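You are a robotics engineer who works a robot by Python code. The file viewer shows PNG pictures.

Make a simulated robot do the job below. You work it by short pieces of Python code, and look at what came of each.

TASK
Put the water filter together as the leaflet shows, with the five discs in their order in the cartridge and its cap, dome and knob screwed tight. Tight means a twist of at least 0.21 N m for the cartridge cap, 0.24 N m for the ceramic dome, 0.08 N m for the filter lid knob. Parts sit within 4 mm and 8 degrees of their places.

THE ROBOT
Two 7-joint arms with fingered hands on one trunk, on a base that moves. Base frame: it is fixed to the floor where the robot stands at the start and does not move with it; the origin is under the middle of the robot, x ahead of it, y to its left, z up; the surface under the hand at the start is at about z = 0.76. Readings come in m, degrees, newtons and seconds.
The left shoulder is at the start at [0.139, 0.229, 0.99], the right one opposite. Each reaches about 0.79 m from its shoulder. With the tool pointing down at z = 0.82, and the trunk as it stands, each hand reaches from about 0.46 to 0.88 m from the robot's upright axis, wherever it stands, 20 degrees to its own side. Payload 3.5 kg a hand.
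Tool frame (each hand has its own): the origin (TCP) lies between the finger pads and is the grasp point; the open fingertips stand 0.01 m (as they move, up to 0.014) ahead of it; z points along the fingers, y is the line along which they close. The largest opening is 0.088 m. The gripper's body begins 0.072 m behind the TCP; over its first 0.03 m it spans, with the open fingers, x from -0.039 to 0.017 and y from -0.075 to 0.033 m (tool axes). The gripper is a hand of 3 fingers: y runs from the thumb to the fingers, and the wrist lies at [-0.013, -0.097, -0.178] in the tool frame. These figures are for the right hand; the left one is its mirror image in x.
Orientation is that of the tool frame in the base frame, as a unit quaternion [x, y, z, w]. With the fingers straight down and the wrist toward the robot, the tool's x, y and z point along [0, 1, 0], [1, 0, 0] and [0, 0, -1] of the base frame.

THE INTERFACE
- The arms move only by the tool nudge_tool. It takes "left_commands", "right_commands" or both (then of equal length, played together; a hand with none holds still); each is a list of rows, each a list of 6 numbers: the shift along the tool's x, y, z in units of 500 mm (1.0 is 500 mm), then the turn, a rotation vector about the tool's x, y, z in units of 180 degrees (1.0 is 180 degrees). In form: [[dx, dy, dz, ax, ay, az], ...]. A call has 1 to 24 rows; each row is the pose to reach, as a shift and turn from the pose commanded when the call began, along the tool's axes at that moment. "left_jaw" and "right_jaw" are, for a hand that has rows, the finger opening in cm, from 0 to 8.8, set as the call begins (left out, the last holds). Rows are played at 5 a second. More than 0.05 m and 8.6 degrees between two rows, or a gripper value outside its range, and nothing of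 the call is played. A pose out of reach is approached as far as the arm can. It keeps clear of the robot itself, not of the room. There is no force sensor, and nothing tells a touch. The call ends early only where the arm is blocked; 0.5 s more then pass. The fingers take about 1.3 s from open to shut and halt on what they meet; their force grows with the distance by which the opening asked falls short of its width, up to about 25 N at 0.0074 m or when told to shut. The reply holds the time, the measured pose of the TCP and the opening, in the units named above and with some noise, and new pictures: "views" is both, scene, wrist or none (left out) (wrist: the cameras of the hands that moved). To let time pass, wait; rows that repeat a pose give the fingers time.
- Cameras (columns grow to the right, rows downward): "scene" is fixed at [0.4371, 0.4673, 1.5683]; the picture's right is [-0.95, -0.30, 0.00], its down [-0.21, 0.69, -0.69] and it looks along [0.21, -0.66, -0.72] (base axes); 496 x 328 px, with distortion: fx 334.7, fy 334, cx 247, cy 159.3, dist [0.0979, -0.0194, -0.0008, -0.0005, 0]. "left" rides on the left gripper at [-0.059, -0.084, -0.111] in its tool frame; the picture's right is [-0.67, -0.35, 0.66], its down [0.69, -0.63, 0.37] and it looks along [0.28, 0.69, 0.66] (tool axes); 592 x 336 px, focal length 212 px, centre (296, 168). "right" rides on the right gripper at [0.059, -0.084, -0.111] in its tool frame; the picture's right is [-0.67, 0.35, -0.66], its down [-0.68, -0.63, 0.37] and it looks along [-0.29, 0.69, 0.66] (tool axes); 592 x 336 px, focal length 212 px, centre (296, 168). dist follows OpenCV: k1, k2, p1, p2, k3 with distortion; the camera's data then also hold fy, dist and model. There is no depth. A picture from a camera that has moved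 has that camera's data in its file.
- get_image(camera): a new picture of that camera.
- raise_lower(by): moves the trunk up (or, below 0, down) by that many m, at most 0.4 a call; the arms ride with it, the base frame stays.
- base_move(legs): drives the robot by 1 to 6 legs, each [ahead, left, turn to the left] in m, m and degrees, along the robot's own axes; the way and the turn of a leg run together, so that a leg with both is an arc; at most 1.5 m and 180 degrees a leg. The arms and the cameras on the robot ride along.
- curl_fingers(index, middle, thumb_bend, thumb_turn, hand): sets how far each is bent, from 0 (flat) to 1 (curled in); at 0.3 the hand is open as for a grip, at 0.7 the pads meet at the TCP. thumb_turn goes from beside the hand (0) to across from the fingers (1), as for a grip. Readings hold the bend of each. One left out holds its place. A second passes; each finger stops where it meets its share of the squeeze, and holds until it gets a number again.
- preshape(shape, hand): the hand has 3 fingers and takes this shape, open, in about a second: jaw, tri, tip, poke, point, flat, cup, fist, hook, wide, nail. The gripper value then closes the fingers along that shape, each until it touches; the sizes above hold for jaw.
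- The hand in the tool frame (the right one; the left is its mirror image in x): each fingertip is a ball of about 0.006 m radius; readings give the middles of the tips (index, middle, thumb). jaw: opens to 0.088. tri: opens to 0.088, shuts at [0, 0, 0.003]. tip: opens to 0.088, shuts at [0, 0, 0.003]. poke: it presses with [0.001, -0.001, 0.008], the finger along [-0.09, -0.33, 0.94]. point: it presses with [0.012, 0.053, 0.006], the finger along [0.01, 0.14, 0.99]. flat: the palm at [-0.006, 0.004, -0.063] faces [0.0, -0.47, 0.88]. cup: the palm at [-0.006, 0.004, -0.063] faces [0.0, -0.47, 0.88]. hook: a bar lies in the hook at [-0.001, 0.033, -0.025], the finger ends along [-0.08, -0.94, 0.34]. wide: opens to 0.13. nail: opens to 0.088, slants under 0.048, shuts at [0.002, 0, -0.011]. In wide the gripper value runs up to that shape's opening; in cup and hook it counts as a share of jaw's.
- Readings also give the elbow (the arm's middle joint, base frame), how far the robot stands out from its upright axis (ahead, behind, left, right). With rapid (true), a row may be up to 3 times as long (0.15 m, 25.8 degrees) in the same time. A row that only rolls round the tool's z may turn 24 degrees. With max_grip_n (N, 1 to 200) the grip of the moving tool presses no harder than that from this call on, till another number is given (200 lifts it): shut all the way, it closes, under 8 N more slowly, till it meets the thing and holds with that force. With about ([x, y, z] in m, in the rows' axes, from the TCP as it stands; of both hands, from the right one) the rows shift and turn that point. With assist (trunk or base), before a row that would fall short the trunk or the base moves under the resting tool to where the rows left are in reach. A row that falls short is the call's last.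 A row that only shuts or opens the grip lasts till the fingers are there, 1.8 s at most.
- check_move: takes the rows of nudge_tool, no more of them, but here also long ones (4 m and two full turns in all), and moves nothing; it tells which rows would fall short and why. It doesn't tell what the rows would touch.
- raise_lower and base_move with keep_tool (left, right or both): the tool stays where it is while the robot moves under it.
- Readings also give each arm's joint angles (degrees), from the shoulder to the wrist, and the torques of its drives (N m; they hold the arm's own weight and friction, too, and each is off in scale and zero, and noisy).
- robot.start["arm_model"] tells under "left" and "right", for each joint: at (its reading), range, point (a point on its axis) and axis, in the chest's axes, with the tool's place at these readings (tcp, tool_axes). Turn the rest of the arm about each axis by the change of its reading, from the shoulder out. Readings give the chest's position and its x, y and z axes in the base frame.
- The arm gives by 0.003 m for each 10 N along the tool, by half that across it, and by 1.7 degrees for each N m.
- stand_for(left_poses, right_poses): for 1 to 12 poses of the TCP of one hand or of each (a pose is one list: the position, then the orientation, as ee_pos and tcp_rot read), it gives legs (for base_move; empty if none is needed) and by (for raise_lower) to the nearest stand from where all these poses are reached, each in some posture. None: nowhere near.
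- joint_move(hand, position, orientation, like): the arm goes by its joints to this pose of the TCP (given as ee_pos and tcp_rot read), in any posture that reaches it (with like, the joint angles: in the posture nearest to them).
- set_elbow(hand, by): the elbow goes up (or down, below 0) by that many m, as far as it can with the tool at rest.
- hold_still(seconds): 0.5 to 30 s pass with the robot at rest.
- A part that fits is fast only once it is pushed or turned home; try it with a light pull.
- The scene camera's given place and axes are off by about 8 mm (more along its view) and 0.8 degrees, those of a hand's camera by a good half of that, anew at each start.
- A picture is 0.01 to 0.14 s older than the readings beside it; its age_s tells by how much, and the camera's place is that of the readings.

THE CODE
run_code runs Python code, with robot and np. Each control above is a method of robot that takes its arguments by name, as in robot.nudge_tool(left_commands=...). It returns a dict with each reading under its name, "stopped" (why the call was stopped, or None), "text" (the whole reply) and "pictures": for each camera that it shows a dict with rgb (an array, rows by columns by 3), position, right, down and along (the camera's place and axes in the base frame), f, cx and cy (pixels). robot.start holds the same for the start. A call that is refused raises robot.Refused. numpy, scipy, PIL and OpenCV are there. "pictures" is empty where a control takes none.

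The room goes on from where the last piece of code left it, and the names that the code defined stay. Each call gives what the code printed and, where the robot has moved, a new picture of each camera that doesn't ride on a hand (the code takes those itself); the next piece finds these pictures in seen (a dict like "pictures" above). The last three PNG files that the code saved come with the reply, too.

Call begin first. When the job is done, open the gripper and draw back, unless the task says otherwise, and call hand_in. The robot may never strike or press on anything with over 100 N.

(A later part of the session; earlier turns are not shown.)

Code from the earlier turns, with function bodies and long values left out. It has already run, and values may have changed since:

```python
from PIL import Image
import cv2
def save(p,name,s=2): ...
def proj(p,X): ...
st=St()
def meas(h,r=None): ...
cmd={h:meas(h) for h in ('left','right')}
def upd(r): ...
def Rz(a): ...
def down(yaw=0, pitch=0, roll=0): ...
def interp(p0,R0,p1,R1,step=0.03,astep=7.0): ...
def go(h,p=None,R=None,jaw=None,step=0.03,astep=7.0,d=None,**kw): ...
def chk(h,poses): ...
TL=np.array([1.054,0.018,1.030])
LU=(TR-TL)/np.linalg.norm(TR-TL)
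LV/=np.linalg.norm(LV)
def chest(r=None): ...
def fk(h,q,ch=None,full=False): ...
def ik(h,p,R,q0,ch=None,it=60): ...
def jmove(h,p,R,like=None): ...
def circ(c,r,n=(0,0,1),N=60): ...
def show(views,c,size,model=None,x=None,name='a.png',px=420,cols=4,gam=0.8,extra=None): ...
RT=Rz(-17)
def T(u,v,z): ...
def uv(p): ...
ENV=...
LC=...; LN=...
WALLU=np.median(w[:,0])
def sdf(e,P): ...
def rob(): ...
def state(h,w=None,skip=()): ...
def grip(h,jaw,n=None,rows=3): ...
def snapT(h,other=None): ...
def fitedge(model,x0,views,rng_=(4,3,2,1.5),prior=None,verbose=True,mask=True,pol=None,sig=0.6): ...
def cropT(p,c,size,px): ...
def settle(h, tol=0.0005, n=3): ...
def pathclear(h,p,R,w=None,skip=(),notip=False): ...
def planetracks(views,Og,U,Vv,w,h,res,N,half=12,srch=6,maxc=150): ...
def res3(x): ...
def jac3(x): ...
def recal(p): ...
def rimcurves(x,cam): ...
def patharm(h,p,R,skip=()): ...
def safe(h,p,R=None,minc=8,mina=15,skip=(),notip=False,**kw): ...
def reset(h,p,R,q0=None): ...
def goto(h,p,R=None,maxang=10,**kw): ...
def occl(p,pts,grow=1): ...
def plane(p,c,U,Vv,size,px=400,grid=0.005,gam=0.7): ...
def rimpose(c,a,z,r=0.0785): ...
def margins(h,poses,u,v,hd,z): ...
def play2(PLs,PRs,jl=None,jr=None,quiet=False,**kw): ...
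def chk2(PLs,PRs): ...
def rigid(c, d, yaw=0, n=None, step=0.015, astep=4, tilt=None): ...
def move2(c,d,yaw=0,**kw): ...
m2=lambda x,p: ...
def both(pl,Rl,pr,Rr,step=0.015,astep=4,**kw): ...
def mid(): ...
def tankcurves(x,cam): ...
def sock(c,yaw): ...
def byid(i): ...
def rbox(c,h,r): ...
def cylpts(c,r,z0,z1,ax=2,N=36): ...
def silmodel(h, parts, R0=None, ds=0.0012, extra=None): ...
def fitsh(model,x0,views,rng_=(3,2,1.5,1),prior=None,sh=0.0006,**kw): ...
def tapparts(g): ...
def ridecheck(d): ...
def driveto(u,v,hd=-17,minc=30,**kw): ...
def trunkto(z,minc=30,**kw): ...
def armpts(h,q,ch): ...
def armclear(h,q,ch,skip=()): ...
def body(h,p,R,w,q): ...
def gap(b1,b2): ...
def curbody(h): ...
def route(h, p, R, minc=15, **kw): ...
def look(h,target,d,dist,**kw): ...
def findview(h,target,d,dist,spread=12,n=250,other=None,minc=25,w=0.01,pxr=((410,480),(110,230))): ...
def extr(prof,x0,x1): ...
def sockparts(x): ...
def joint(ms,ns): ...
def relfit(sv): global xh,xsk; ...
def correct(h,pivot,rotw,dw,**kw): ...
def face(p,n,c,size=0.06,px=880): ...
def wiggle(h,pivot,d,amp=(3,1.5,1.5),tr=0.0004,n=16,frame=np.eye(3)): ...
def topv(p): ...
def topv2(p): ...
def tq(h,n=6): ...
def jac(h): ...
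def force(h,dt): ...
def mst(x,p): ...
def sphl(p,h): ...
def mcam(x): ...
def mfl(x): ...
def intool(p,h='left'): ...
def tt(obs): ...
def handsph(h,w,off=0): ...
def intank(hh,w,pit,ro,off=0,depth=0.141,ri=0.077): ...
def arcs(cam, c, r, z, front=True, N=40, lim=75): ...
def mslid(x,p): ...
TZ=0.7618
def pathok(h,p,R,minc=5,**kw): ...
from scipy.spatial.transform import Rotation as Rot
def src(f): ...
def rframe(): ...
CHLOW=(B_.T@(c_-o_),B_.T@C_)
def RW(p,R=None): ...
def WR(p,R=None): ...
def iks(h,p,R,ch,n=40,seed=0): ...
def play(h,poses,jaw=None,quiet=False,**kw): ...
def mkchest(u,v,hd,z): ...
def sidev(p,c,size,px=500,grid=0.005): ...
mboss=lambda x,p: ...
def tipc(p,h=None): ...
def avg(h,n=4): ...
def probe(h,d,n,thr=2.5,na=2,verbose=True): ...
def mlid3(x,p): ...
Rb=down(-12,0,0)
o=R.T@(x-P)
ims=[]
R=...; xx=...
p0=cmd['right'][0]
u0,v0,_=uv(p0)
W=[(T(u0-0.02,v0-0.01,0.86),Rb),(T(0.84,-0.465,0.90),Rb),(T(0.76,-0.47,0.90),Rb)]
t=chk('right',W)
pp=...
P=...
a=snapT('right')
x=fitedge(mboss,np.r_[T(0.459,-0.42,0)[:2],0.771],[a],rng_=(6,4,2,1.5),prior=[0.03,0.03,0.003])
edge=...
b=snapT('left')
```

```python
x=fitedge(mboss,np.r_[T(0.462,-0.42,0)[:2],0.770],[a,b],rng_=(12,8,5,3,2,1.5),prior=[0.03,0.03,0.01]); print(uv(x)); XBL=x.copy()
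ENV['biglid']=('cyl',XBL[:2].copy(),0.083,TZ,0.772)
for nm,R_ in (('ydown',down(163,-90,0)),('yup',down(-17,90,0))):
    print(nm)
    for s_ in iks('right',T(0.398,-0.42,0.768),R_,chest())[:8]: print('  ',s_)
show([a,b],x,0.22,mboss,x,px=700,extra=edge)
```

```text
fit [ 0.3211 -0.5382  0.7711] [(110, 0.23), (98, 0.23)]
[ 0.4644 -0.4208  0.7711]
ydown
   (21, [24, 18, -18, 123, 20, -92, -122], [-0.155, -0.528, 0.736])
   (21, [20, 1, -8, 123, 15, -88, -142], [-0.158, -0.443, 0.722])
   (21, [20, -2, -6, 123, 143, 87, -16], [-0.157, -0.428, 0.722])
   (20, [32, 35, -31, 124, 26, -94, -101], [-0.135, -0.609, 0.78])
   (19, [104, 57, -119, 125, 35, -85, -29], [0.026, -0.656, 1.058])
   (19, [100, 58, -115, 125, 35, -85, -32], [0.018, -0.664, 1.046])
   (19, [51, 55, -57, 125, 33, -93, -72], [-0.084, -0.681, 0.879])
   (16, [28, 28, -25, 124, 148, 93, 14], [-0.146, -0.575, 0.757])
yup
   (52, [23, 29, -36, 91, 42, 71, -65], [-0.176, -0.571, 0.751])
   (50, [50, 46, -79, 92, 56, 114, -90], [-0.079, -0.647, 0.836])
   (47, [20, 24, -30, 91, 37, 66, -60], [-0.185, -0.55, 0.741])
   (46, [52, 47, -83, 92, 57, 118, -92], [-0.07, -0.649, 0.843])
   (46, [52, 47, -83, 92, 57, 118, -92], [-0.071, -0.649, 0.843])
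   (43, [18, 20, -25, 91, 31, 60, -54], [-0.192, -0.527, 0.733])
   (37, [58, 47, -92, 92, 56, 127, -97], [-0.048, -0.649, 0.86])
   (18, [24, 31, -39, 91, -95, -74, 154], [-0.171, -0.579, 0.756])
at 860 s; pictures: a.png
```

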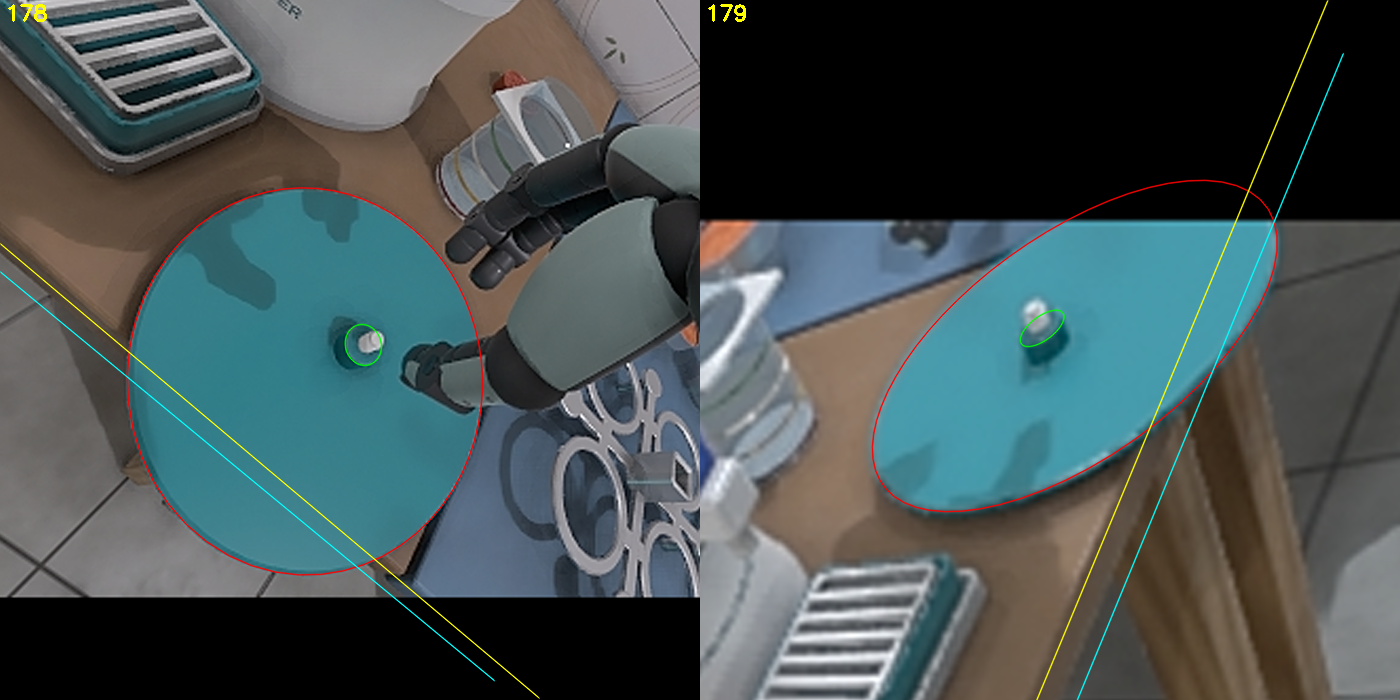

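```python
def boxd(U,lo,hi):
    d=np.maximum(np.array(lo)-U,U-np.array(hi)); return np.linalg.norm(np.maximum(d,0),axis=1)+np.minimum(d.max(1),0)
def tabled(P):
    U=P@RT; d=np.minimum(boxd(U,[0.41,-3,TZ-0.035],[1.06,3,TZ]),boxd(U,[0.435,-3,TZ-0.12],[1.06,3,TZ]))
    for v0,v1 in ((0.255,0.40),(-0.58,-0.43)): d=np.minimum(d,boxd(U,[0.435,v0,0],[0.50,v1,TZ]))
    return d
def clear(h,p,R,w,skip=(),top_=4,q=None,notip=False):
    N,A=handsph(h,w); P=A[:,:3]@R.T+p; rad=A[:,3]; N=list(N)
    if q is not None:
        pts=fk(h,q,None,True)[2]; el,wr=pts[3],pts[5]
        for t in np.linspace(0,0.85,7): P=np.vstack([P,el+(wr-el)*t]); rad=np.r_[rad,0.055-0.017*t]; N.append('arm')
    out=[]
    D={n:sdf(e,P)-rad for n,e in ENV.items() if n not in skip}
    if 'table' not in skip: D['table']=tabled(P)-rad
    D['floor']=P[:,2]-rad; D['wall']=WALLU-(P@RT)[:,0]-rad
    lu=(P-TL)@LU; D['leaflet']=np.hypot(np.hypot(np.hypot(np.maximum((P-LC)@LN,0),np.maximum(0,np.maximum(-lu-0.01,lu-0.42))),np.maximum(0,-(P-TL)@LV-0.01)),np.maximum(0,TZ-0.02-P[:,2]))-rad
    for n,d_ in D.items():
        if notip: d_=d_+np.array([1 if x=='tip' else 0 for x in N])
        i=np.argmin(d_); out.append((round(d_[i]*1000),n,N[i]))
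    return sorted(out)[:top_]
def armclear(h,q,ch,skip=()):
    P,rad=armpts(h,q,ch)
    return min([(round((sdf(e,P)-rad).min()*1000),n) for n,e in ENV.items() if n not in skip]+[(round((tabled(P)-rad).min()*1000),'table')])
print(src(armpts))
b=look('left',T(0.395,-0.42,0.765),T(0.25,-0.95,0.12),0.2)
if b is not None: save(b,'l.png',2)
```

```text
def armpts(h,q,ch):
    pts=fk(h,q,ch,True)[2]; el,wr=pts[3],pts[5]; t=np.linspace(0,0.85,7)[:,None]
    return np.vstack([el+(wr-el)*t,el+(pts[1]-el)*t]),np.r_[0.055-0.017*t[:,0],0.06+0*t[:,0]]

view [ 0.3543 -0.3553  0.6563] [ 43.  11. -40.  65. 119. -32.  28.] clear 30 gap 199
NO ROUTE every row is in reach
at 860 s; pictures: scene
```

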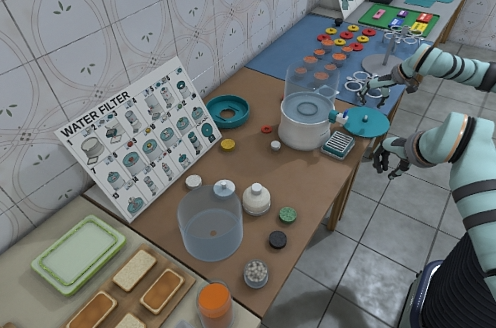

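```python
safe('left',T(0.28,-0.08,0.80),down(-70,0,0))
b=look('left',T(0.395,-0.42,0.765),T(0.35,-0.93,0.12),0.22)
if b is not None:
    save(b,'l.png',2)
    Image.fromarray(plane(b,T(0.41,-0.42,0.765),T(1,0,0),np.array([0,0,-1.]),0.08,px=800,grid=0.005)).save('a.png')
```

```text
left p [ 0.2462 -0.1608  0.7994] err mm [ 1.8 -2.4 -0.6] deg 0.3 w 0.0099 q [55.0, 74.5, -41.7, 133.0, 86.9, -67.3, 35.8] t 862.4
view [ 0.3589 -0.3339  0.6478] [ 36.  13. -40.  73. 103. -16.  31.] clear 36 gap 212
left p [ 0.2482 -0.4263  0.6461] err mm [ 2.6 -2.1 -1.7] deg 0.4 w 0.0099 q [35.4, 12.0, -37.7, 73.7, 100.1, -17.9, 33.0] t 866.7
at 867 s; pictures: scene, l.png, a.png
```

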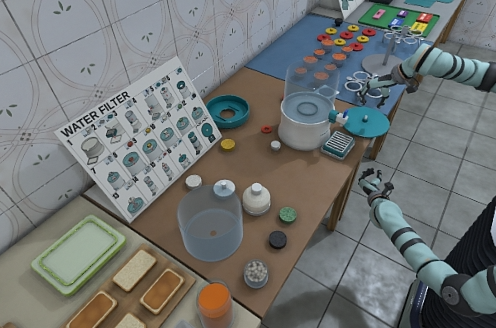

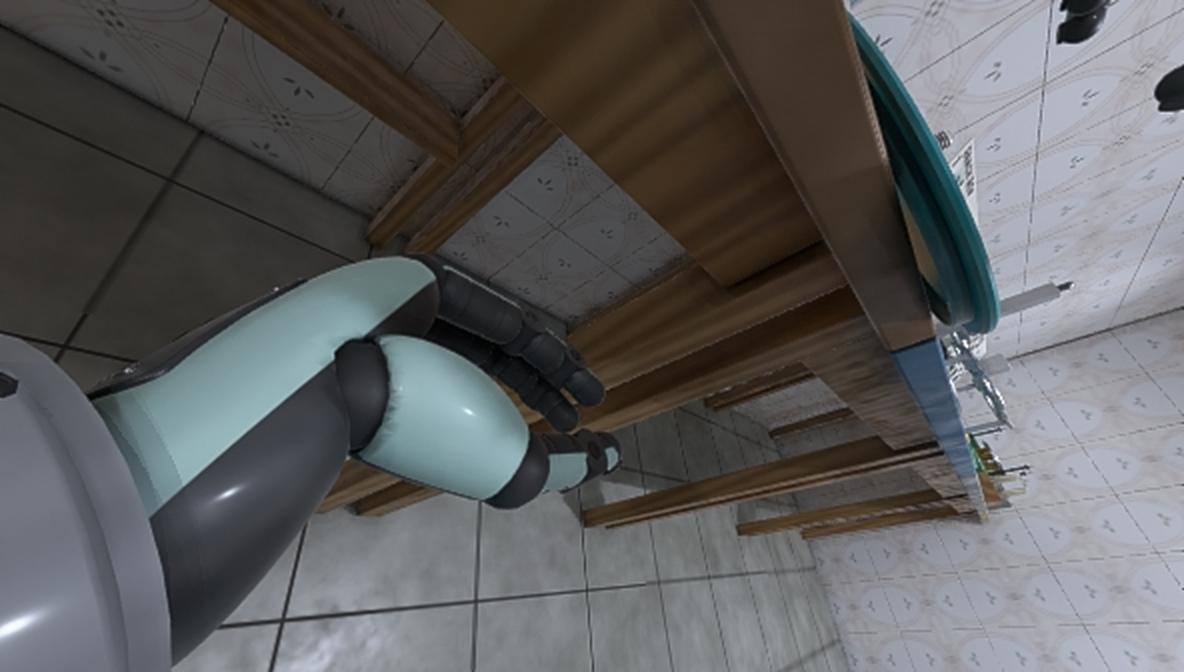

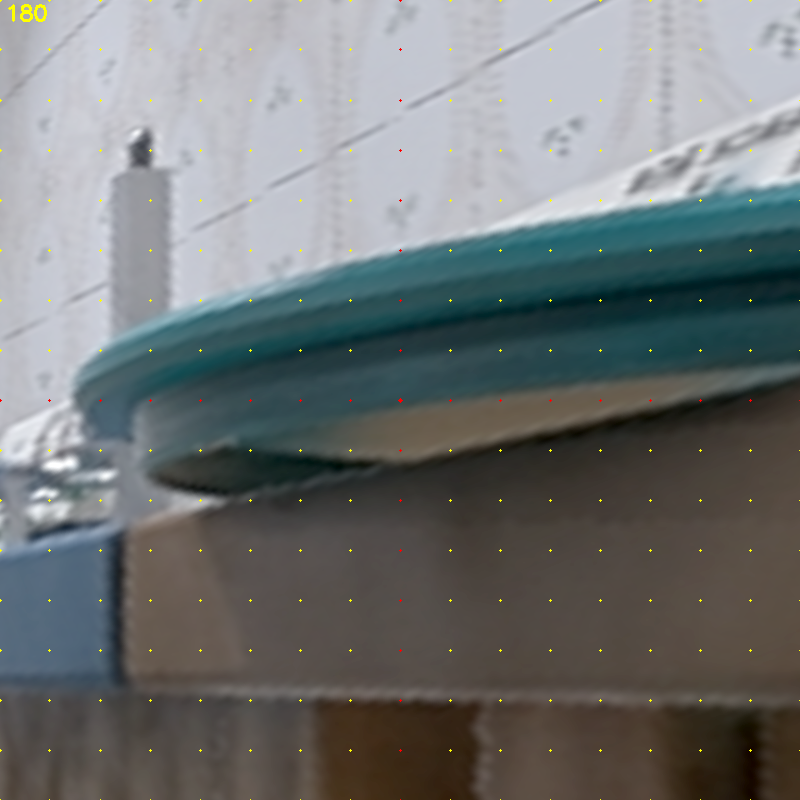

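```python
safe('left',cmd['left'][0]+T(-0.03,0.07,0.01))
P,R=meas('right'); go('right',d=np.r_[XBL[:2],0.80]-P,step=0.02)
a=snapT('right'); x=fitedge(mboss,XBL,[a],rng_=(6,4,2,1.5),prior=[0.03,0.03,0.003]); P,R=meas('right'); o=R.T@(x-P); print('boss in tool',o)
go('right',d=R@np.array([o[0],o[1],o[2]-0.0115]),step=0.012)
grip('right',1.0,rows=6)
go('right',d=T(-0.013,0.0,0.001),step=0.004)
go('right',d=[0,0,-0.001])
grip('right',3.5)
go('right',d=[0,0,0.06],step=0.02)
a=snapT('right'); x=fitedge(mboss,XBL+T(-0.013,0,0),[a],rng_=(10,6,4,2,1.5),prior=[0.03,0.03,0.005]); print(uv(x)); XBL=x.copy(); ENV['biglid']=('cyl',XBL[:2].copy(),0.083,TZ,0.772)
show([a],x,0.22,mboss,x,px=700,extra=edge)
```

```text
left p [ 0.2395 -0.3499  0.6574] err mm [ 2.1 -1.4 -0.4] deg 0.1 w 0.0099 q [27.3, 23.4, -36.9, 88.4, 100.1, -19.1, 37.7] t 868.3
right p [ 0.3215 -0.5388  0.7998] err mm [ 1.2 -1.5  0.8] deg 0.3 w 0.0367 q [61.7, 46.8, -32.1, 100.7, 69.1, -98.4, 72.6] t 869.9
fit [ 0.3197 -0.5387  0.7718] [(83, 0.21)]
boss in tool [-0.0005 -0.0019  0.0281]
right p [ 0.3196 -0.5382  0.7835] err mm [ 1.2 -0.9  1.1] deg 0.3 w 0.0367 q [60.0, 46.3, -32.6, 100.5, 66.7, -96.2, 71.7] t 871.1
right p [ 0.3193 -0.5384  0.7832] err mm [ 0.9 -1.1  0.8] deg 0.2 w 0.0134 q [59.9, 46.4, -32.6, 100.5, 66.6, -96.1, 71.7] t 873.4
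   tips [[0.0085, 0.0082, 0.0036], [-0.0075, 0.0115, 0.0028], [0.0006, -0.0135, 0.0021]] bend [0.67, 0.66, 0.62, 1.0]
right p [ 0.3073 -0.5334  0.7841] err mm [1.4 0.1 0.7] deg 0.2 w 0.0124 q [58.6, 47.3, -32.5, 103.9, 67.0, -97.6, 74.1] t 874.5
right p [ 0.3074 -0.5335  0.7841] err mm [ 1.5 -0.   1.7] deg 0.3 w 0.0124 q [58.6, 47.3, -32.5, 103.9, 67.1, -97.6, 74.0] t 874.8
right p [ 0.3075 -0.5336  0.7843] err mm [ 1.6 -0.1  1.9] deg 0.3 w 0.0348 q [58.7, 47.3, -32.5, 103.8, 67.1, -97.7, 74.0] t 876.6
   tips [[0.0075, 0.0227, 0.0036], [-0.0077, 0.0237, 0.0024], [-0.0002, -0.0241, 0.0016]] bend [0.54, 0.54, 0.54, 1.0]
right p [ 0.3061 -0.5349  0.8433] err mm [ 0.2 -1.4  0.9] deg 0.3 w 0.0349 q [64.3, 49.1, -29.6, 105.5, 76.8, -106.9, 77.9] t 877.6
fit [ 0.3069 -0.5343  0.7715] [(108, 0.22)]
[ 0.4497 -0.4212  0.7715]
at 878 s; pictures: scene, a.png
```

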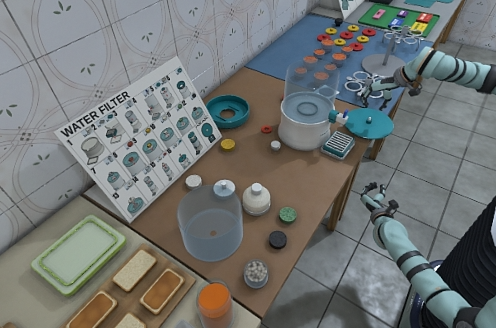

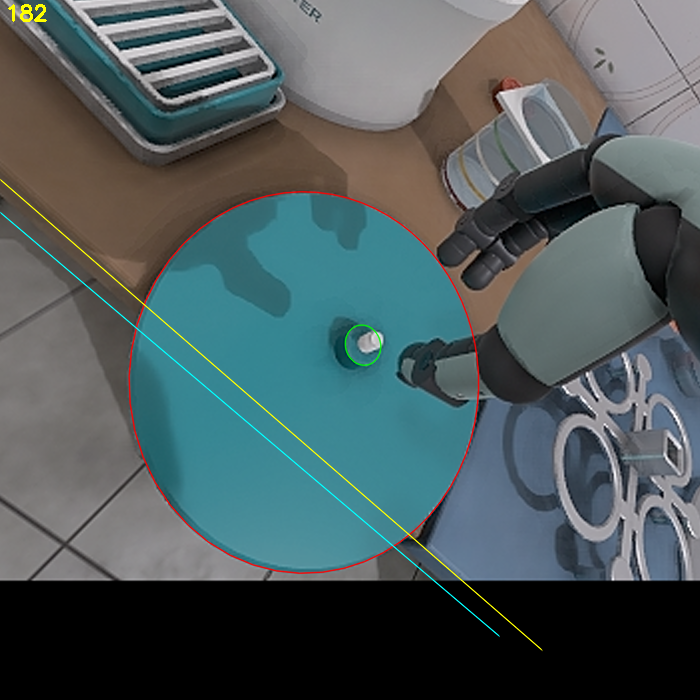

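```python
go('right',d=[0,0,0.04])
driveto(-0.47,-0.24,minc=25)
r=upd(robot.preshape(shape='tri',hand='right'))
RE=down(163,-90,0); print(RE.round(2))
pE=T(0.09,-0.42,0.80)
for s_ in iks('right',pE,RE,chest())[:8]: print('  ',s_)
print(st.r['right_joint angles'])
```

```text
right p [ 0.3078 -0.5341  0.8835] err mm [ 1.9 -0.6  1.1] deg 0.3 w 0.0349 q [69.4, 50.8, -29.1, 105.4, 83.5, -111.8, 80.8] t 879.0
None [-0.5213, -0.0949, -17.0] [0.671, 0.254, 0.406, 0.481]
robot [ -0.471  -0.243 -17.   ]
[[-0.29 -0.    0.96]
 [-0.96  0.   -0.29]
 [ 0.   -1.   -0.  ]]
   (16, [29, 23, -21, 128, 144, 102, 4], [-0.425, -0.47, 0.749])
   (16, [27, 19, -19, 128, 26, -101, -117], [-0.428, -0.452, 0.742])
   (16, [23, -3, -7, 128, 138, 96, -21], [-0.432, -0.34, 0.725])
   (16, [22, -5, -6, 128, 15, -95, -145], [-0.431, -0.33, 0.725])
   (15, [118, 53, -130, 129, 39, -83, -21], [-0.25, -0.546, 1.114])
   (15, [112, 57, -123, 129, 40, -85, -27], [-0.262, -0.565, 1.094])
   (15, [54, 56, -55, 129, 39, -99, -70], [-0.365, -0.601, 0.891])
   (14, [99, 62, -108, 130, 40, -89, -37], [-0.285, -0.592, 1.052])
[69.4, 50.8, -29.2, 105.5, 83.6, -111.9, 80.9]
at 884 s; pictures: scene
```

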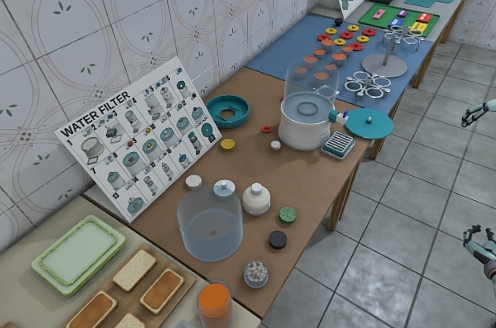

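```python
PLobs=(uv(cmd['left'][0]),cmd['left'][1].copy()); print(PLobs[0])
safe('left',cmd['left'][0]+T(0,0.12,0))
pE=T(0.15,-0.42,0.80)
q,e=ik('right',pE,RE,[54,56,-55,115,39,-99,-70]); print(q.round(),e)
jmove('right',pE,RE,q)
grip('right',4.0)
state('right')
driveto(-0.30,-0.24,minc=25)
state('right'); print(uv(cmd['right'][0]))
a=snapT('right'); save(a,'r.png',2)
```

```text
[ 0.0277 -0.2674  0.657 ]
left p [-0.0161 -0.1504  0.6577] err mm [ 0.5 -1.3  0.7] deg 0.0 w 0.0099 q [19.1, 30.7, -22.1, 89.5, 120.9, -37.0, 27.3] t 885.5
[ 60.  54. -55. 117.  40. -89. -78.] 0.00010714110811694877
right p [ 0.0204 -0.4451  0.8006] err mm [-0.2  0.4  0.6] deg 0.3 w 0.0877 q [60.1, 54.5, -55.6, 117.7, 39.9, -90.0, -76.7] t 888.0
right p [ 0.02   -0.4453  0.8004] err mm [-0.6  0.2  0.4] deg 0.1 w 0.0402 q [60.1, 54.6, -55.6, 117.7, 40.0, -89.9, -76.7] t 889.8
   tips [[0.0062, 0.0249, 0.0033], [-0.0075, 0.0254, 0.0027], [-0.0002, -0.0257, 0.0024]] bend [0.52, 0.52, 0.5, 1.0]
clear [(208, 'biglid', 'tip'), (251, 'table', 'tip'), (310, 'tray', 'tip'), (364, 'tap', 'tip')] arm (394, 'biglid') elbow [-0.1513 -0.6696  0.903 ] chest z 1.032
None [-0.3545, -0.1376, -16.8] [0.63, 0.265, 0.453, 0.494]
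robot [ -0.299  -0.235 -16.8  ]
clear [(39, 'biglid', 'tip'), (82, 'table', 'tip'), (163, 'tray', 'tip'), (218, 'tap', 'tip')] arm (239, 'biglid') elbow [ 0.0148 -0.6633  0.9039] chest z 1.032
[ 0.3193 -0.4163  0.8011]
at 893 s; pictures: scene, r.png
```

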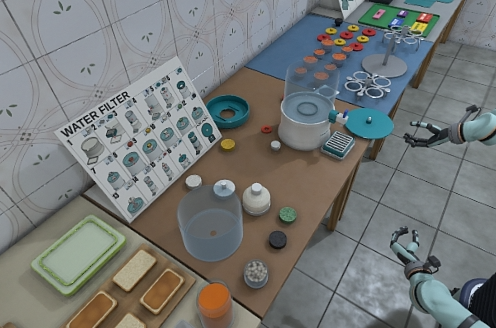

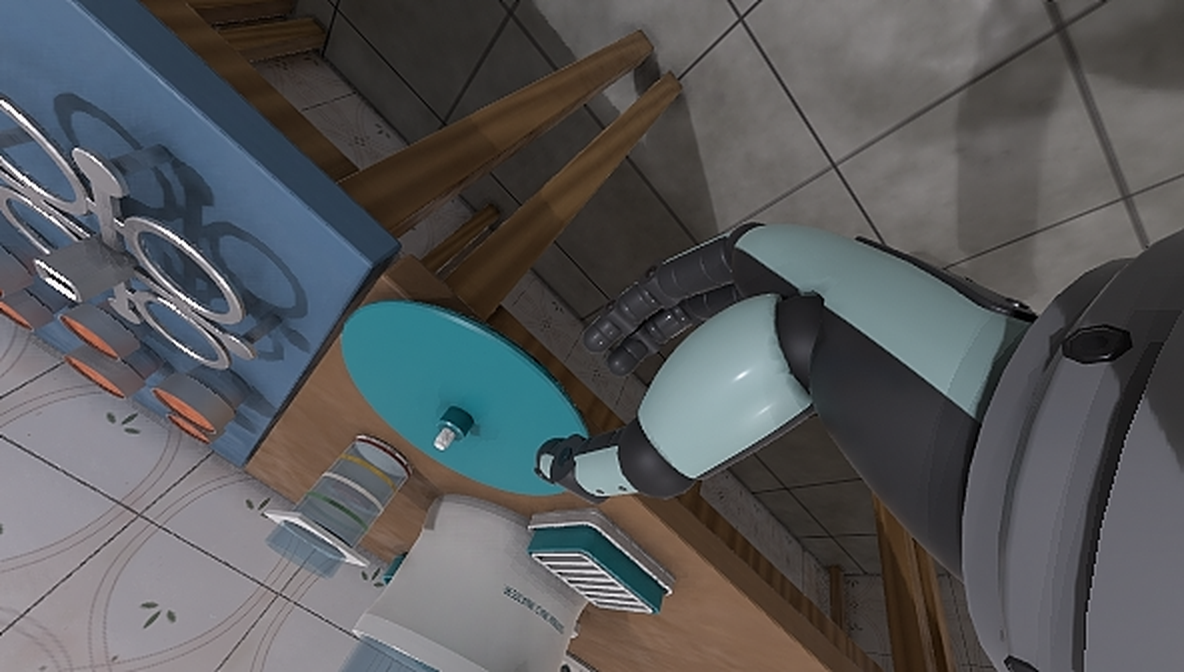

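```python
x=fitedge(mboss,XBL,[a],rng_=(6,4,2,1.5),prior=[0.03,0.03,0.005]); print(uv(x))
ub,vb,zb=uv(x)
go('right',T(0.335,vb,zb-0.0035),RE,step=0.015)
safe('left',T(0.335,-0.285,0.675),PLobs[1])
print('gap',gap(curbody('left'),curbody('right')))
go('right',T(ub-0.083+0.022,vb,zb-0.0035),RE,step=0.012)
b=snapT('left'); a=snapT('right')
def side_u(p,c,size=0.1,px=700): return plane(p,c,T(1,0,0),np.array([0,0,-1.]),size,px=px,grid=0.005)
Image.fromarray(np.hstack([side_u(b,T(0.385,vb,0.768)),show([a],x,0.16,mboss,x,px=700,name=None)])).save('a.png')
```

```text
fit [ 0.308  -0.5355  0.7721] [(105, 0.24)]
[ 0.4511 -0.422   0.7721]
right p [ 0.1958 -0.5026  0.7675] err mm [-1.2 -1.1 -1.1] deg 0.3 w 0.04 q [59.0, 53.1, -57.8, 111.4, 34.2, -82.4, -78.8] t 894.3
left p [ 0.238  -0.3711  0.6742] err mm [ 1.  -0.6 -0.8] deg 0.3 w 0.0099 q [49.4, 11.1, -24.7, 53.8, 117.1, -34.7, 24.6] t 896.7
gap 0.1201819700038598
right p [ 0.2487 -0.5188  0.7682] err mm [-1.  -1.2 -0.4] deg 0.1 w 0.04 q [64.6, 49.6, -58.7, 98.3, 35.1, -73.4, -85.6] t 898.1
at 899 s; pictures: scene, a.png
```

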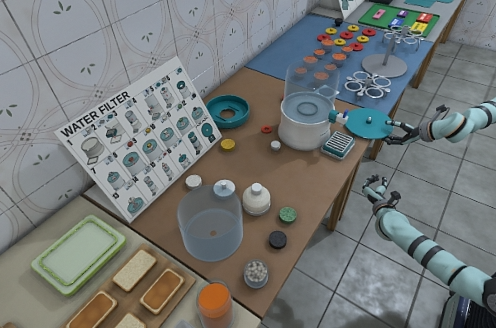

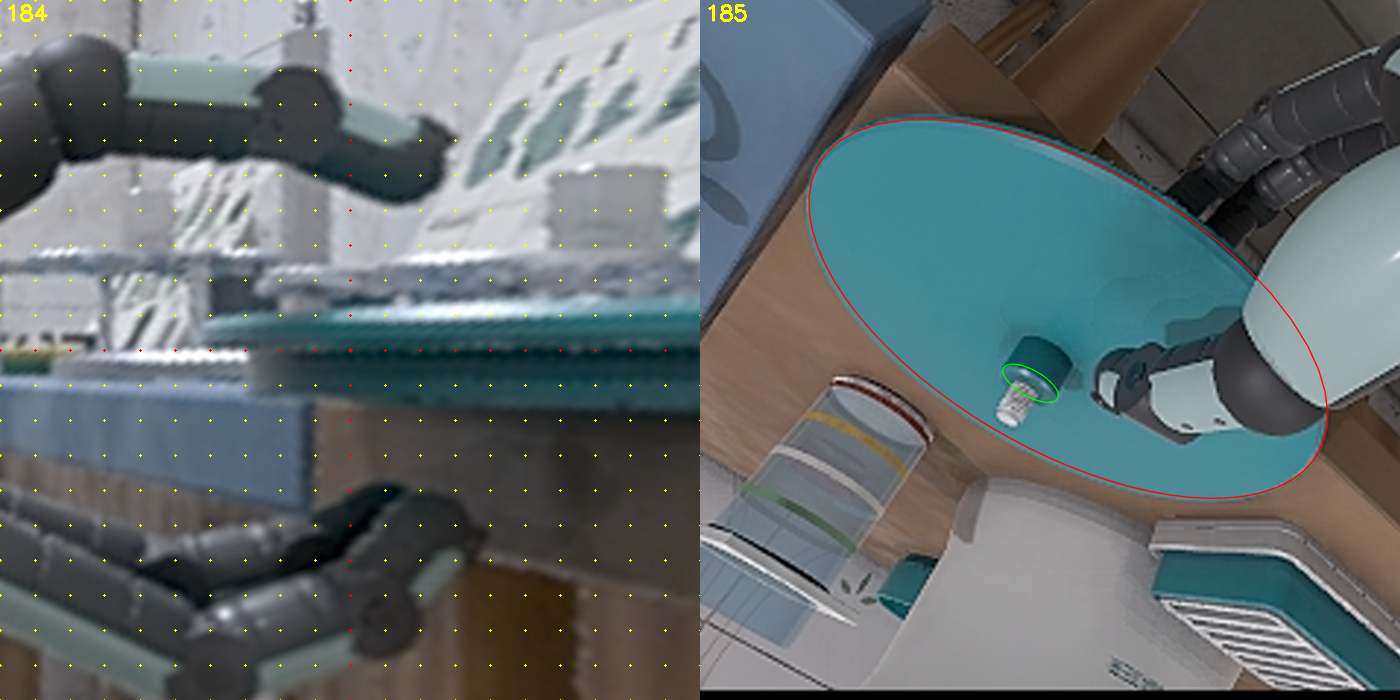

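```python
go('right',d=[0,0,0.0012])
grip('right',0,n=200,rows=6)
b0=snapT('left')
go('right',d=[0,0,0.025],step=0.006)
xx=np.r_[x+[0,0,0.022],0,0]; ims=[side_u(b0,T(0.385,vb,0.768),0.1,600)]
for i in range(3):
    a=snapT('right'); xx=fitedge(mlid3,xx,[a],rng_=(10,6,4,2,1.5) if i==0 else (3,2,1.5),prior=[0.02]*5,verbose=False); P,R=a['T']['right']
    n_=Rot.from_rotvec([xx[3]*10,xx[4]*10,0]).apply([0,0,1])
    print('lid in tool',(R.T@(xx[:3]-P)*1000).round(1),'n',(R.T@n_).round(3),st.r['right_grip_width'],st.r['right_fingertips'])
    if i<2: upd(robot.hold_still(seconds=10))
b=snapT('left'); ims+=[side_u(b,T(0.385,vb,0.79),0.1,600),show([a],xx[:3],0.16,mlid3,xx,px=600,name=None)]
Image.fromarray(np.hstack(ims)).save('a.png')
```

```text
right p [ 0.2486 -0.5197  0.7689] err mm [-1.1 -2.1 -0.9] deg 0.1 w 0.04 q [64.6, 49.7, -58.6, 98.6, 35.3, -73.7, -85.5] t 899.4
right p [ 0.2486 -0.5196  0.7688] err mm [-1.1 -2.  -1. ] deg 0.3 w 0.0002 q [64.6, 49.8, -58.6, 98.6, 35.2, -73.5, -85.5] t 902.6
   tips [[0.0102, 0.004, 0.0021], [-0.0073, 0.0023, 0.003], [0.0012, -0.0087, 0.0024]] bend [0.71, 0.71, 0.67, 1.0]
right p [ 0.2492 -0.5194  0.7932] err mm [-0.5 -1.8 -1.6] deg 0.1 w 0.0004 q [66.5, 51.3, -57.4, 101.0, 39.5, -76.7, -85.9] t 904.5
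lid in tool [-1.9 -3.6 53.7] n [ 0.051 -0.994  0.094] 0.0004 [[0.0078, 0.0032, 0.0027], [-0.0081, 0.0021, 0.0032], [0.0018, -0.0078, 0.0021]]
lid in tool [-0.3 -3.7 56.2] n [ 0.099 -0.993  0.063] 0.0002 [[0.0074, 0.0046, 0.0032], [-0.0077, 0.0022, 0.0025], [0.0014, -0.0093, 0.0016]]
lid in tool [-0.2 -1.5 60.5] n [ 0.118 -0.992  0.053] 0.0002 [[0.0056, 0.0043, 0.0029], [-0.0073, 0.0024, 0.0019], [-0.0006, -0.0075, 0.002]]
at 927 s; pictures: scene, a.png
```

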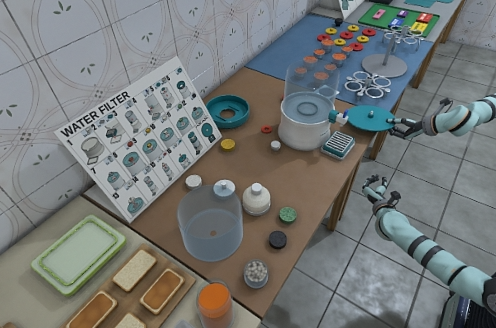

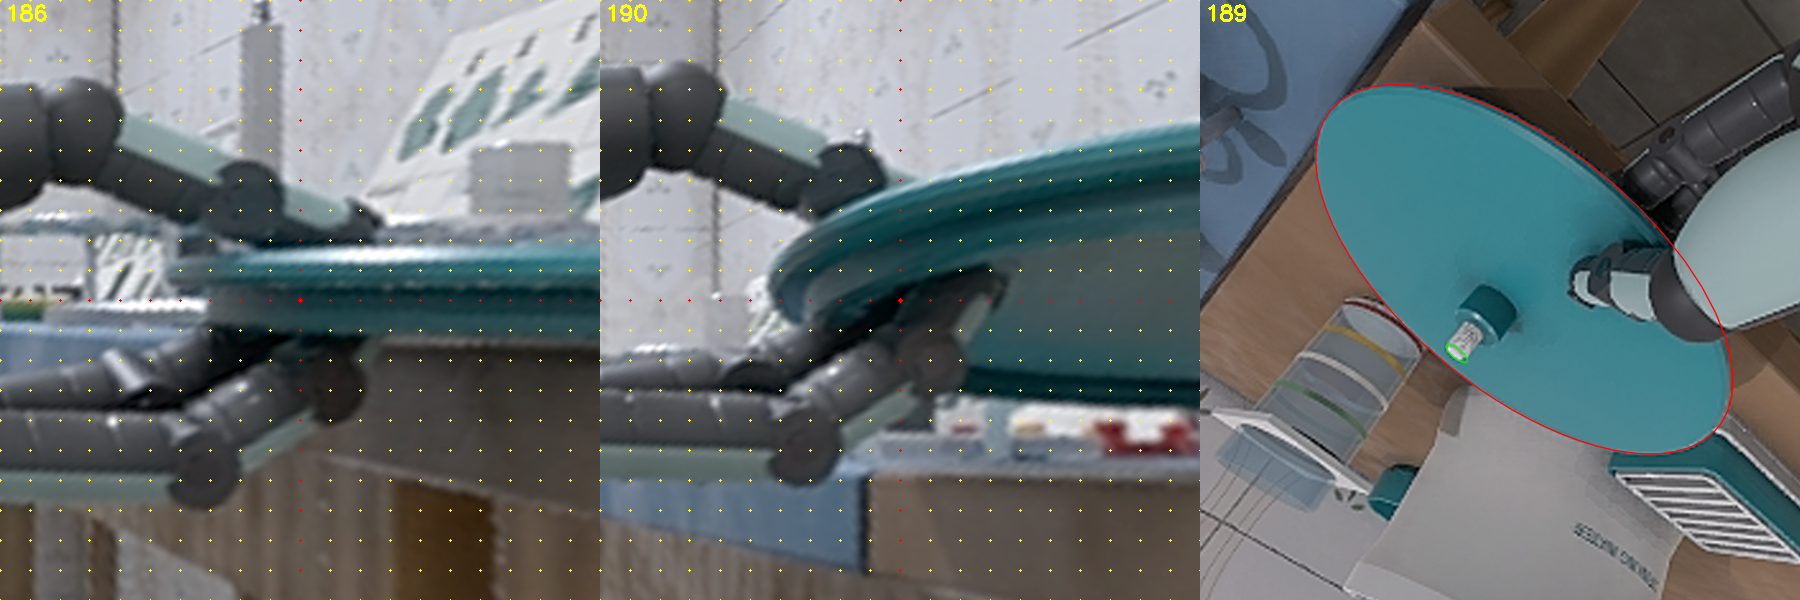

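```python
def stempx(p,c0,r=14):
    im=p['rgb'].astype(float); u0,v0=int(c0[0]),int(c0[1]); sub=im[v0-r:v0+r,u0-r:u0+r]
    w=np.clip(sub[...,0]-0.8*sub[...,1],0,None)*(sub[...,0]>120); yy,xx_=np.mgrid[v0-r:v0+r,u0-r:u0+r]
    return round((w*xx_).sum()/w.sum(),2),round((w*yy).sum()/w.sum(),2)
c0=proj(a,xx[:3]+n_*0.018)[0]
L=[byid(i) for i in (187,188,189)]
for i in range(2):
    upd(robot.hold_still(seconds=10)); L.append(snapT('right')); print(st.r['right_fingertips'])
tiles=[cv2.resize(p['rgb'][int(c0[1])-70:int(c0[1])+40,int(c0[0])-30:int(c0[0])+80],(360,360),interpolation=cv2.INTER_CUBIC) for p in L]
for t in tiles:
    for k in range(0,360,60): t[k,:,0]=255; t[:,k,0]=255
Image.fromarray(np.hstack(tiles)).save('a.png')
for p in L:
    x2=fitedge(mlid3,xx,[p],rng_=(4,3,2,1.5,1.5),prior=[0.02]*5,verbose=False); P,R=a['T']['right']; n2=Rot.from_rotvec([x2[3]*10,x2[4]*10,0]).apply([0,0,1])
    print((R.T@(x2[:3]-P)*1000).round(1),(R.T@n2).round(3))
```

```text
[[0.0072, 0.0043, 0.0044], [-0.0073, 0.0024, 0.0019], [-0.0006, -0.0075, 0.002]]
[[0.0072, 0.0043, 0.0044], [-0.0079, 0.0017, 0.0014], [0.0005, -0.0085, 0.0021]]
[-0.5 -1.2 58.3] [ 0.071 -0.994  0.083]
[ 0.4 -1.8 60. ] [ 0.107 -0.993  0.056]
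[-0.3 -1.7 60. ] [ 0.114 -0.992  0.053]
[-0.1 -1.3 61.1] [ 0.127 -0.991  0.053]
[-1.5 -1.3 61. ] [ 0.136 -0.989  0.064]
at 948 s; pictures: scene, a.png
```

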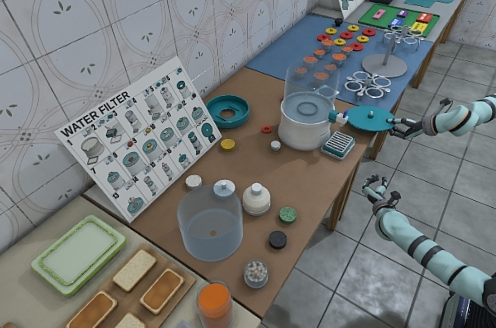

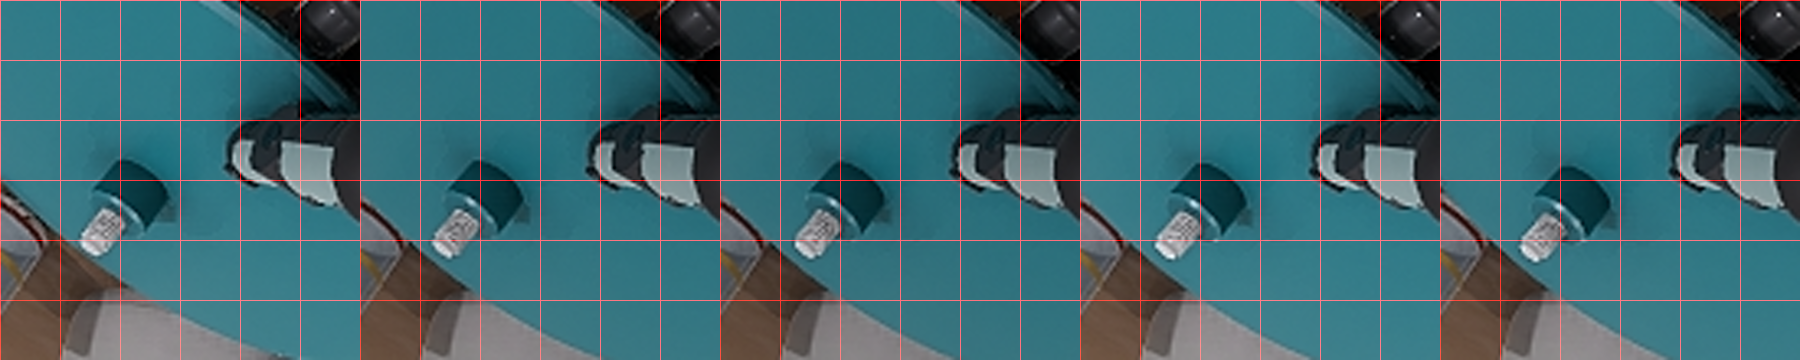

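```python
def chat(u,v,hd=-17): return (T(u,v,0)+Rz(hd)@CHLOW[0],Rz(hd)@CHLOW[1])
EDGE=np.array([0,-0.001,0.144])
del ENV['biglid']
for ur in (0.09,0.11):
  ch=chat(ur,0.29)
  for pit in (0,5,10):
    R_=down(-17,pit,0); p_=T(0.630,0.054,0.004)-R_@EDGE
    S=iks('right',p_,R_,ch,n=25)
    print(ur,pit,[(s_[1],armclear('right',s_[1],ch)[0]) for s_ in S[:4]])
# path of the turn to hanging
ch=chest(); q=np.array(st.r['right_joint angles'])
for nm,Ws in (('A',[([0.62,-0.22,0.80],down(180,-90,0)),([0.55,-0.25,0.70],down(135,-50,0)),([0.50,-0.26,0.62],down(90,-20,0)),([0.48,-0.27,0.58],down(45,-10,0)),([0.46,-0.27,0.55],down(0,-5,0))]),):
    pp=cmd['right']; q_=q.copy()
    for p_,R_ in Ws:
        p_,R_=RW(p_,R_)
        for a_,A_ in interp(pp[0],pp[1],p_,R_,0.03,7): q_,e=ik('right',a_,A_,q_,ch,20)
        pp=(p_,R_); print(nm,q_.round(),round(e,4))
    print(chk('right',[RW(*w_) for w_ in Ws])[:200])
```

```text
0.09 0 []
0.09 5 []
0.09 10 []
0.11 0 []
0.11 5 []
0.11 10 []
A [ 59.  61. -55. 118.  39. -82. -80.] 0.0
A [  62.   50.  -51.  101.   90. -114.  -41.] 0.0
A [ 46.  51. -38.  91.  98. -90. -29.] 0.0
A [ 28.  51. -28.  98.  74. -67.   3.] 0.0
A [ 13.  35. -19. 106.  34. -72.  52.] 0.0
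every row is in reach
right fingertips at the last pose, as now bent (base frame): [[0.013, -0.524, 0.546], [0.007, -0.538, 0.547], [0.0, -0.527, 0.548]]
at 948 s; pictures: scene
```

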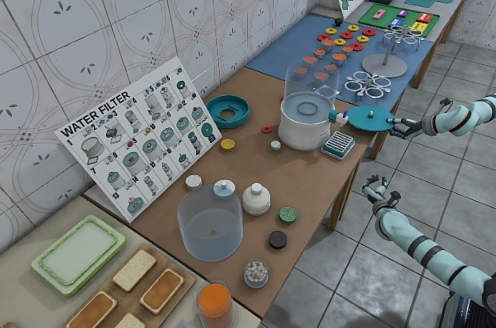

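```python
for ur in (0.02,0.03,0.04):
  ch=chat(ur,0.127,23)
  for pit in (0,5,10,15):
    R_=down(-17,pit,0); p_=T(0.628,0.054,0.006)-R_@EDGE
    S=iks('right',p_,R_,ch,n=30)
    S=sorted([(armclear('right',s_[1],ch)[0],s_[0],s_[1]) for s_ in S if s_[0]>5],reverse=True)
    print(ur,pit,S[:3])
```

```text
0.02 0 [(10, 28, [36, 10, 48, 30, 31, -1, -27]), (10, 28, [36, 10, 47, 30, 19, -1, -15]), (10, 28, [36, 10, 46, 30, 8, -1, -2])]
0.02 5 [(21, 29, [33, 8, 44, 31, 9, 7, -6]), (21, 29, [33, 8, 43, 31, 10, 7, -7]), (21, 29, [33, 8, 42, 31, 15, 7, -10])]
0.02 10 [(24, 25, [33, 6, 50, 27, -9, 18, 0]), (23, 25, [32, 8, 38, 27, 13, 19, -11]), (23, 25, [31, 9, 34, 27, 20, 19, -14])]
0.02 15 [(9, 9, [36, 17, -37, 11, 82, 44, -18]), (8, 9, [40, 20, -93, 11, 133, 49, -16]), (8, 9, [38, 9, 62, 11, -25, 37, -5])]
0.03 0 [(9, 31, [34, 8, 49, 34, 23, -3, -20]), (9, 31, [34, 8, 48, 34, 19, -3, -16]), (9, 31, [34, 8, 47, 34, 9, -3, -4])]
0.03 5 [(18, 29, [31, 6, 43, 34, 15, 6, -11]), (18, 29, [31, 6, 43, 34, 12, 6, -9]), (16, 30, [31, 7, 40, 34, 27, 7, -20])]
0.03 10 [(20, 29, [29, 7, 33, 31, 24, 18, -17]), (20, 27, [32, 4, 51, 31, -12, 17, 2]), (19, 28, [28, 9, 25, 30, 37, 20, -24])]
0.03 15 [(14, 17, [31, 9, 28, 19, 18, 34, -14]), (14, 17, [31, 9, 26, 19, 19, 34, -14]), (13, 17, [35, 5, 62, 19, -27, 34, -2])]
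0.04 0 [(6, 29, [32, 6, 47, 37, 10, -4, -6]), (6, 29, [32, 6, 47, 37, 9, -4, -4]), (6, 28, [33, 5, 51, 37, 27, -4, -26])]
0.04 5 [(13, 27, [30, 4, 46, 37, 1, 5, 0]), (11, 29, [29, 6, 39, 37, 32, 6, -26]), (11, 28, [30, 5, 43, 37, 16, 6, -12])]
0.04 10 [(15, 29, [27, 6, 33, 33, 25, 18, -18]), (15, 28, [28, 5, 36, 33, 19, 18, -15]), (15, 25, [31, 2, 52, 34, -15, 17, 4])]
0.04 15 [(10, 22, [34, 2, 63, 24, -29, 32, 1]), (10, 22, [28, 9, 18, 24, 32, 34, -19]), (10, 22, [28, 9, 16, 24, 34, 34, -20])]
at 948 s; pictures: none, as the robot has not moved
```

```python
def mbl(x,p):
    # big lid in the right tool frame: centre x[:3], normal tilt x[3:5]
    P,R=p['T']['right']; n=R@Rot.from_rotvec([x[3]*10,0,x[4]*10]).apply([0,-1,0]); c=P+R@x[:3]
    return [circ(c,0.083,n,N=90),circ(c+n*0.0235,0.0042,n,N=30)]
XB=np.array([-0.001,-0.0013,0.061,-0.006,0.013])
def bigpose(views,x0=None,verbose=True):
    global XB
    XB=fitedge(mbl,XB if x0 is None else x0,views,rng_=(5,4,3,2,1.5,1.5),prior=[0.02]*5,verbose=False)
    n=Rot.from_rotvec([XB[3]*10,0,XB[4]*10]).apply([0,-1,0])
    if verbose: print('big lid in tool',(XB[:3]*1000).round(1),'n',n.round(3))
    return n
ok=safe('left',*RW([0.50,0.15,0.68],down(-50,0,0))) and safe('left',*RW([0.40,0.36,0.65],down(-20,0,0)))
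go('right',d=[0,0,0.02])
r=upd(robot.base_move(legs=[[-0.20,0,0]])); print(r['stopped'],np.round(rob(),3))
for h in cmd: cmd[h]=meas(h)
Ws=[([0.62,-0.22,0.78],down(170,-80,0)),([0.55,-0.25,0.70],down(135,-45,0)),([0.50,-0.26,0.62],down(90,-15,0)),([0.48,-0.27,0.58],down(45,-5,0)),([0.46,-0.27,0.55],down(0,0,0))]
print(chk('right',[RW(*w_) for w_ in Ws])[:40])
P=[];pp=cmd['right']
for w_ in Ws: w_=RW(*w_); P+=interp(pp[0],pp[1],w_[0],w_[1],0.03,7); pp=w_
play('right',P)
a=snapT('right'); bigpose([a]); show([a],cmd['right'][0]+[0,0,-0.06],0.2,mbl,XB,px=800)
```

```text
left p [ 0.1684 -0.1391  0.6804] err mm [ 1.  -0.6  0.4] deg 0.4 w 0.0099 q [45.6, 58.4, -44.3, 113.5, 72.1, -60.9, 23.3] t 951.2
left p [0.1331 0.0922 0.6503] err mm [0.7 0.8 0.3] deg 0.3 w 0.0099 q [-3.9, 84.2, -17.7, 122.1, 46.9, -31.9, 44.1] t 953.3
right p [ 0.249  -0.5204  0.8147] err mm [-0.7 -2.8 -0.1] deg 0.1 w 0.0013 q [68.0, 52.5, -56.3, 102.6, 42.8, -78.8, -86.3] t 954.6
None [ -0.501  -0.238 -16.9  ]
every row is in reach
right fingertips a
right p [-0.1883 -0.4735  0.5496] err mm [-1.1 -0.6 -0.4] deg 0.2 w 0.0005 q [8.7, 31.8, -15.4, 107.7, 27.5, -65.8, 47.7] t 964.5
big lid in tool [ 1.2  1.2 62.2] n [ 0.184 -0.982  0.049]
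at 965 s; pictures: scene, a.png
```

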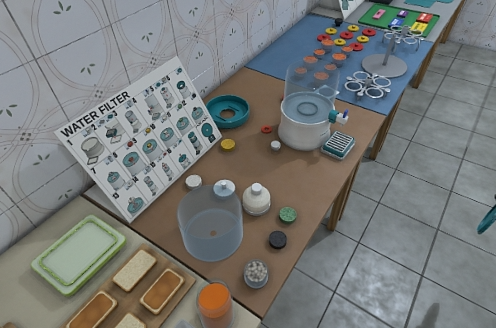

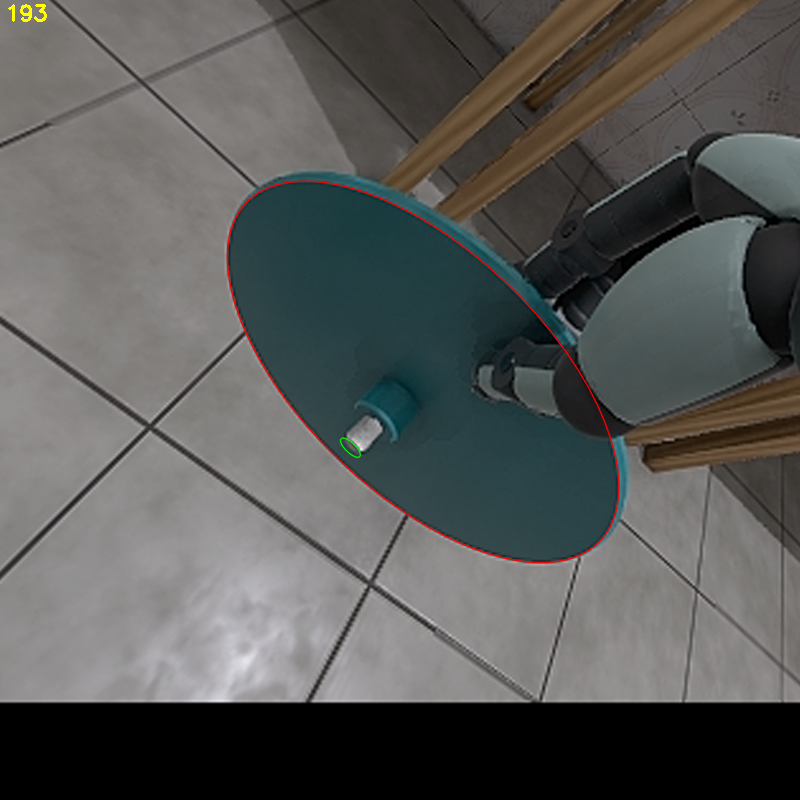

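```python
def drv(u,v,hd,one=False):
    x_,y_,h0=st.r['robot x, y, heading']; d=Rz(h0).T@(T(u,v,0)-[x_,y_,0]); legs=[]
    if np.hypot(d[0],d[1])>0.002: legs.append([float(d[0]),float(d[1]),0])
    if abs(hd-h0)>1.0: legs.append([0,0,float(hd-h0)])
    r=upd(robot.base_move(legs=legs)); print('drv',r['stopped'],np.round(rob(),3),'t',r['time_s'])
    for h in cmd: cmd[h]=meas(h)
    return r
drv(-0.30,0.127,23)
r=upd(robot.raise_lower(by=-0.16)); print(r['stopped'],r['chest position'],r['trunk travel left (down, up)'],r['text'].split('\n')[-2:])
for h in cmd: cmd[h]=meas(h)
print(WR(cmd['right'][0]),WR(cmd['left'][0]),st.r['right_joint angles'],st.r['right_fingertips'])
a=snapT('right'); bigpose([a]); save(a,'r.png',2)
```

```text
drv None [-0.303  0.124 23.3  ] t 970.0
None [-0.1343, 0.2601, 0.8835] [0.0, 0.455] ['chest position: [-0.1343, 0.2601, 0.8835]', 'chest axes: [[0.788, 0.3372, -0.5151], [-0.3938, 0.9192, -0.0006], [0.4732, 0.2033, 0.8572]]']
[ 0.4598 -0.2695  0.4311] [0.4032 0.365  0.5323] [7.8, 24.0, -2.8, 124.9, 28.5, -74.3, 40.6] [[0.0055, 0.0051, 0.0036], [-0.0089, 0.0015, 0.0018], [0.001, -0.0074, 0.0022]]
big lid in tool [ 5.4  0.8 59.8] n [ 0.193 -0.981  0.001]
at 973 s; pictures: scene, r.png
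```

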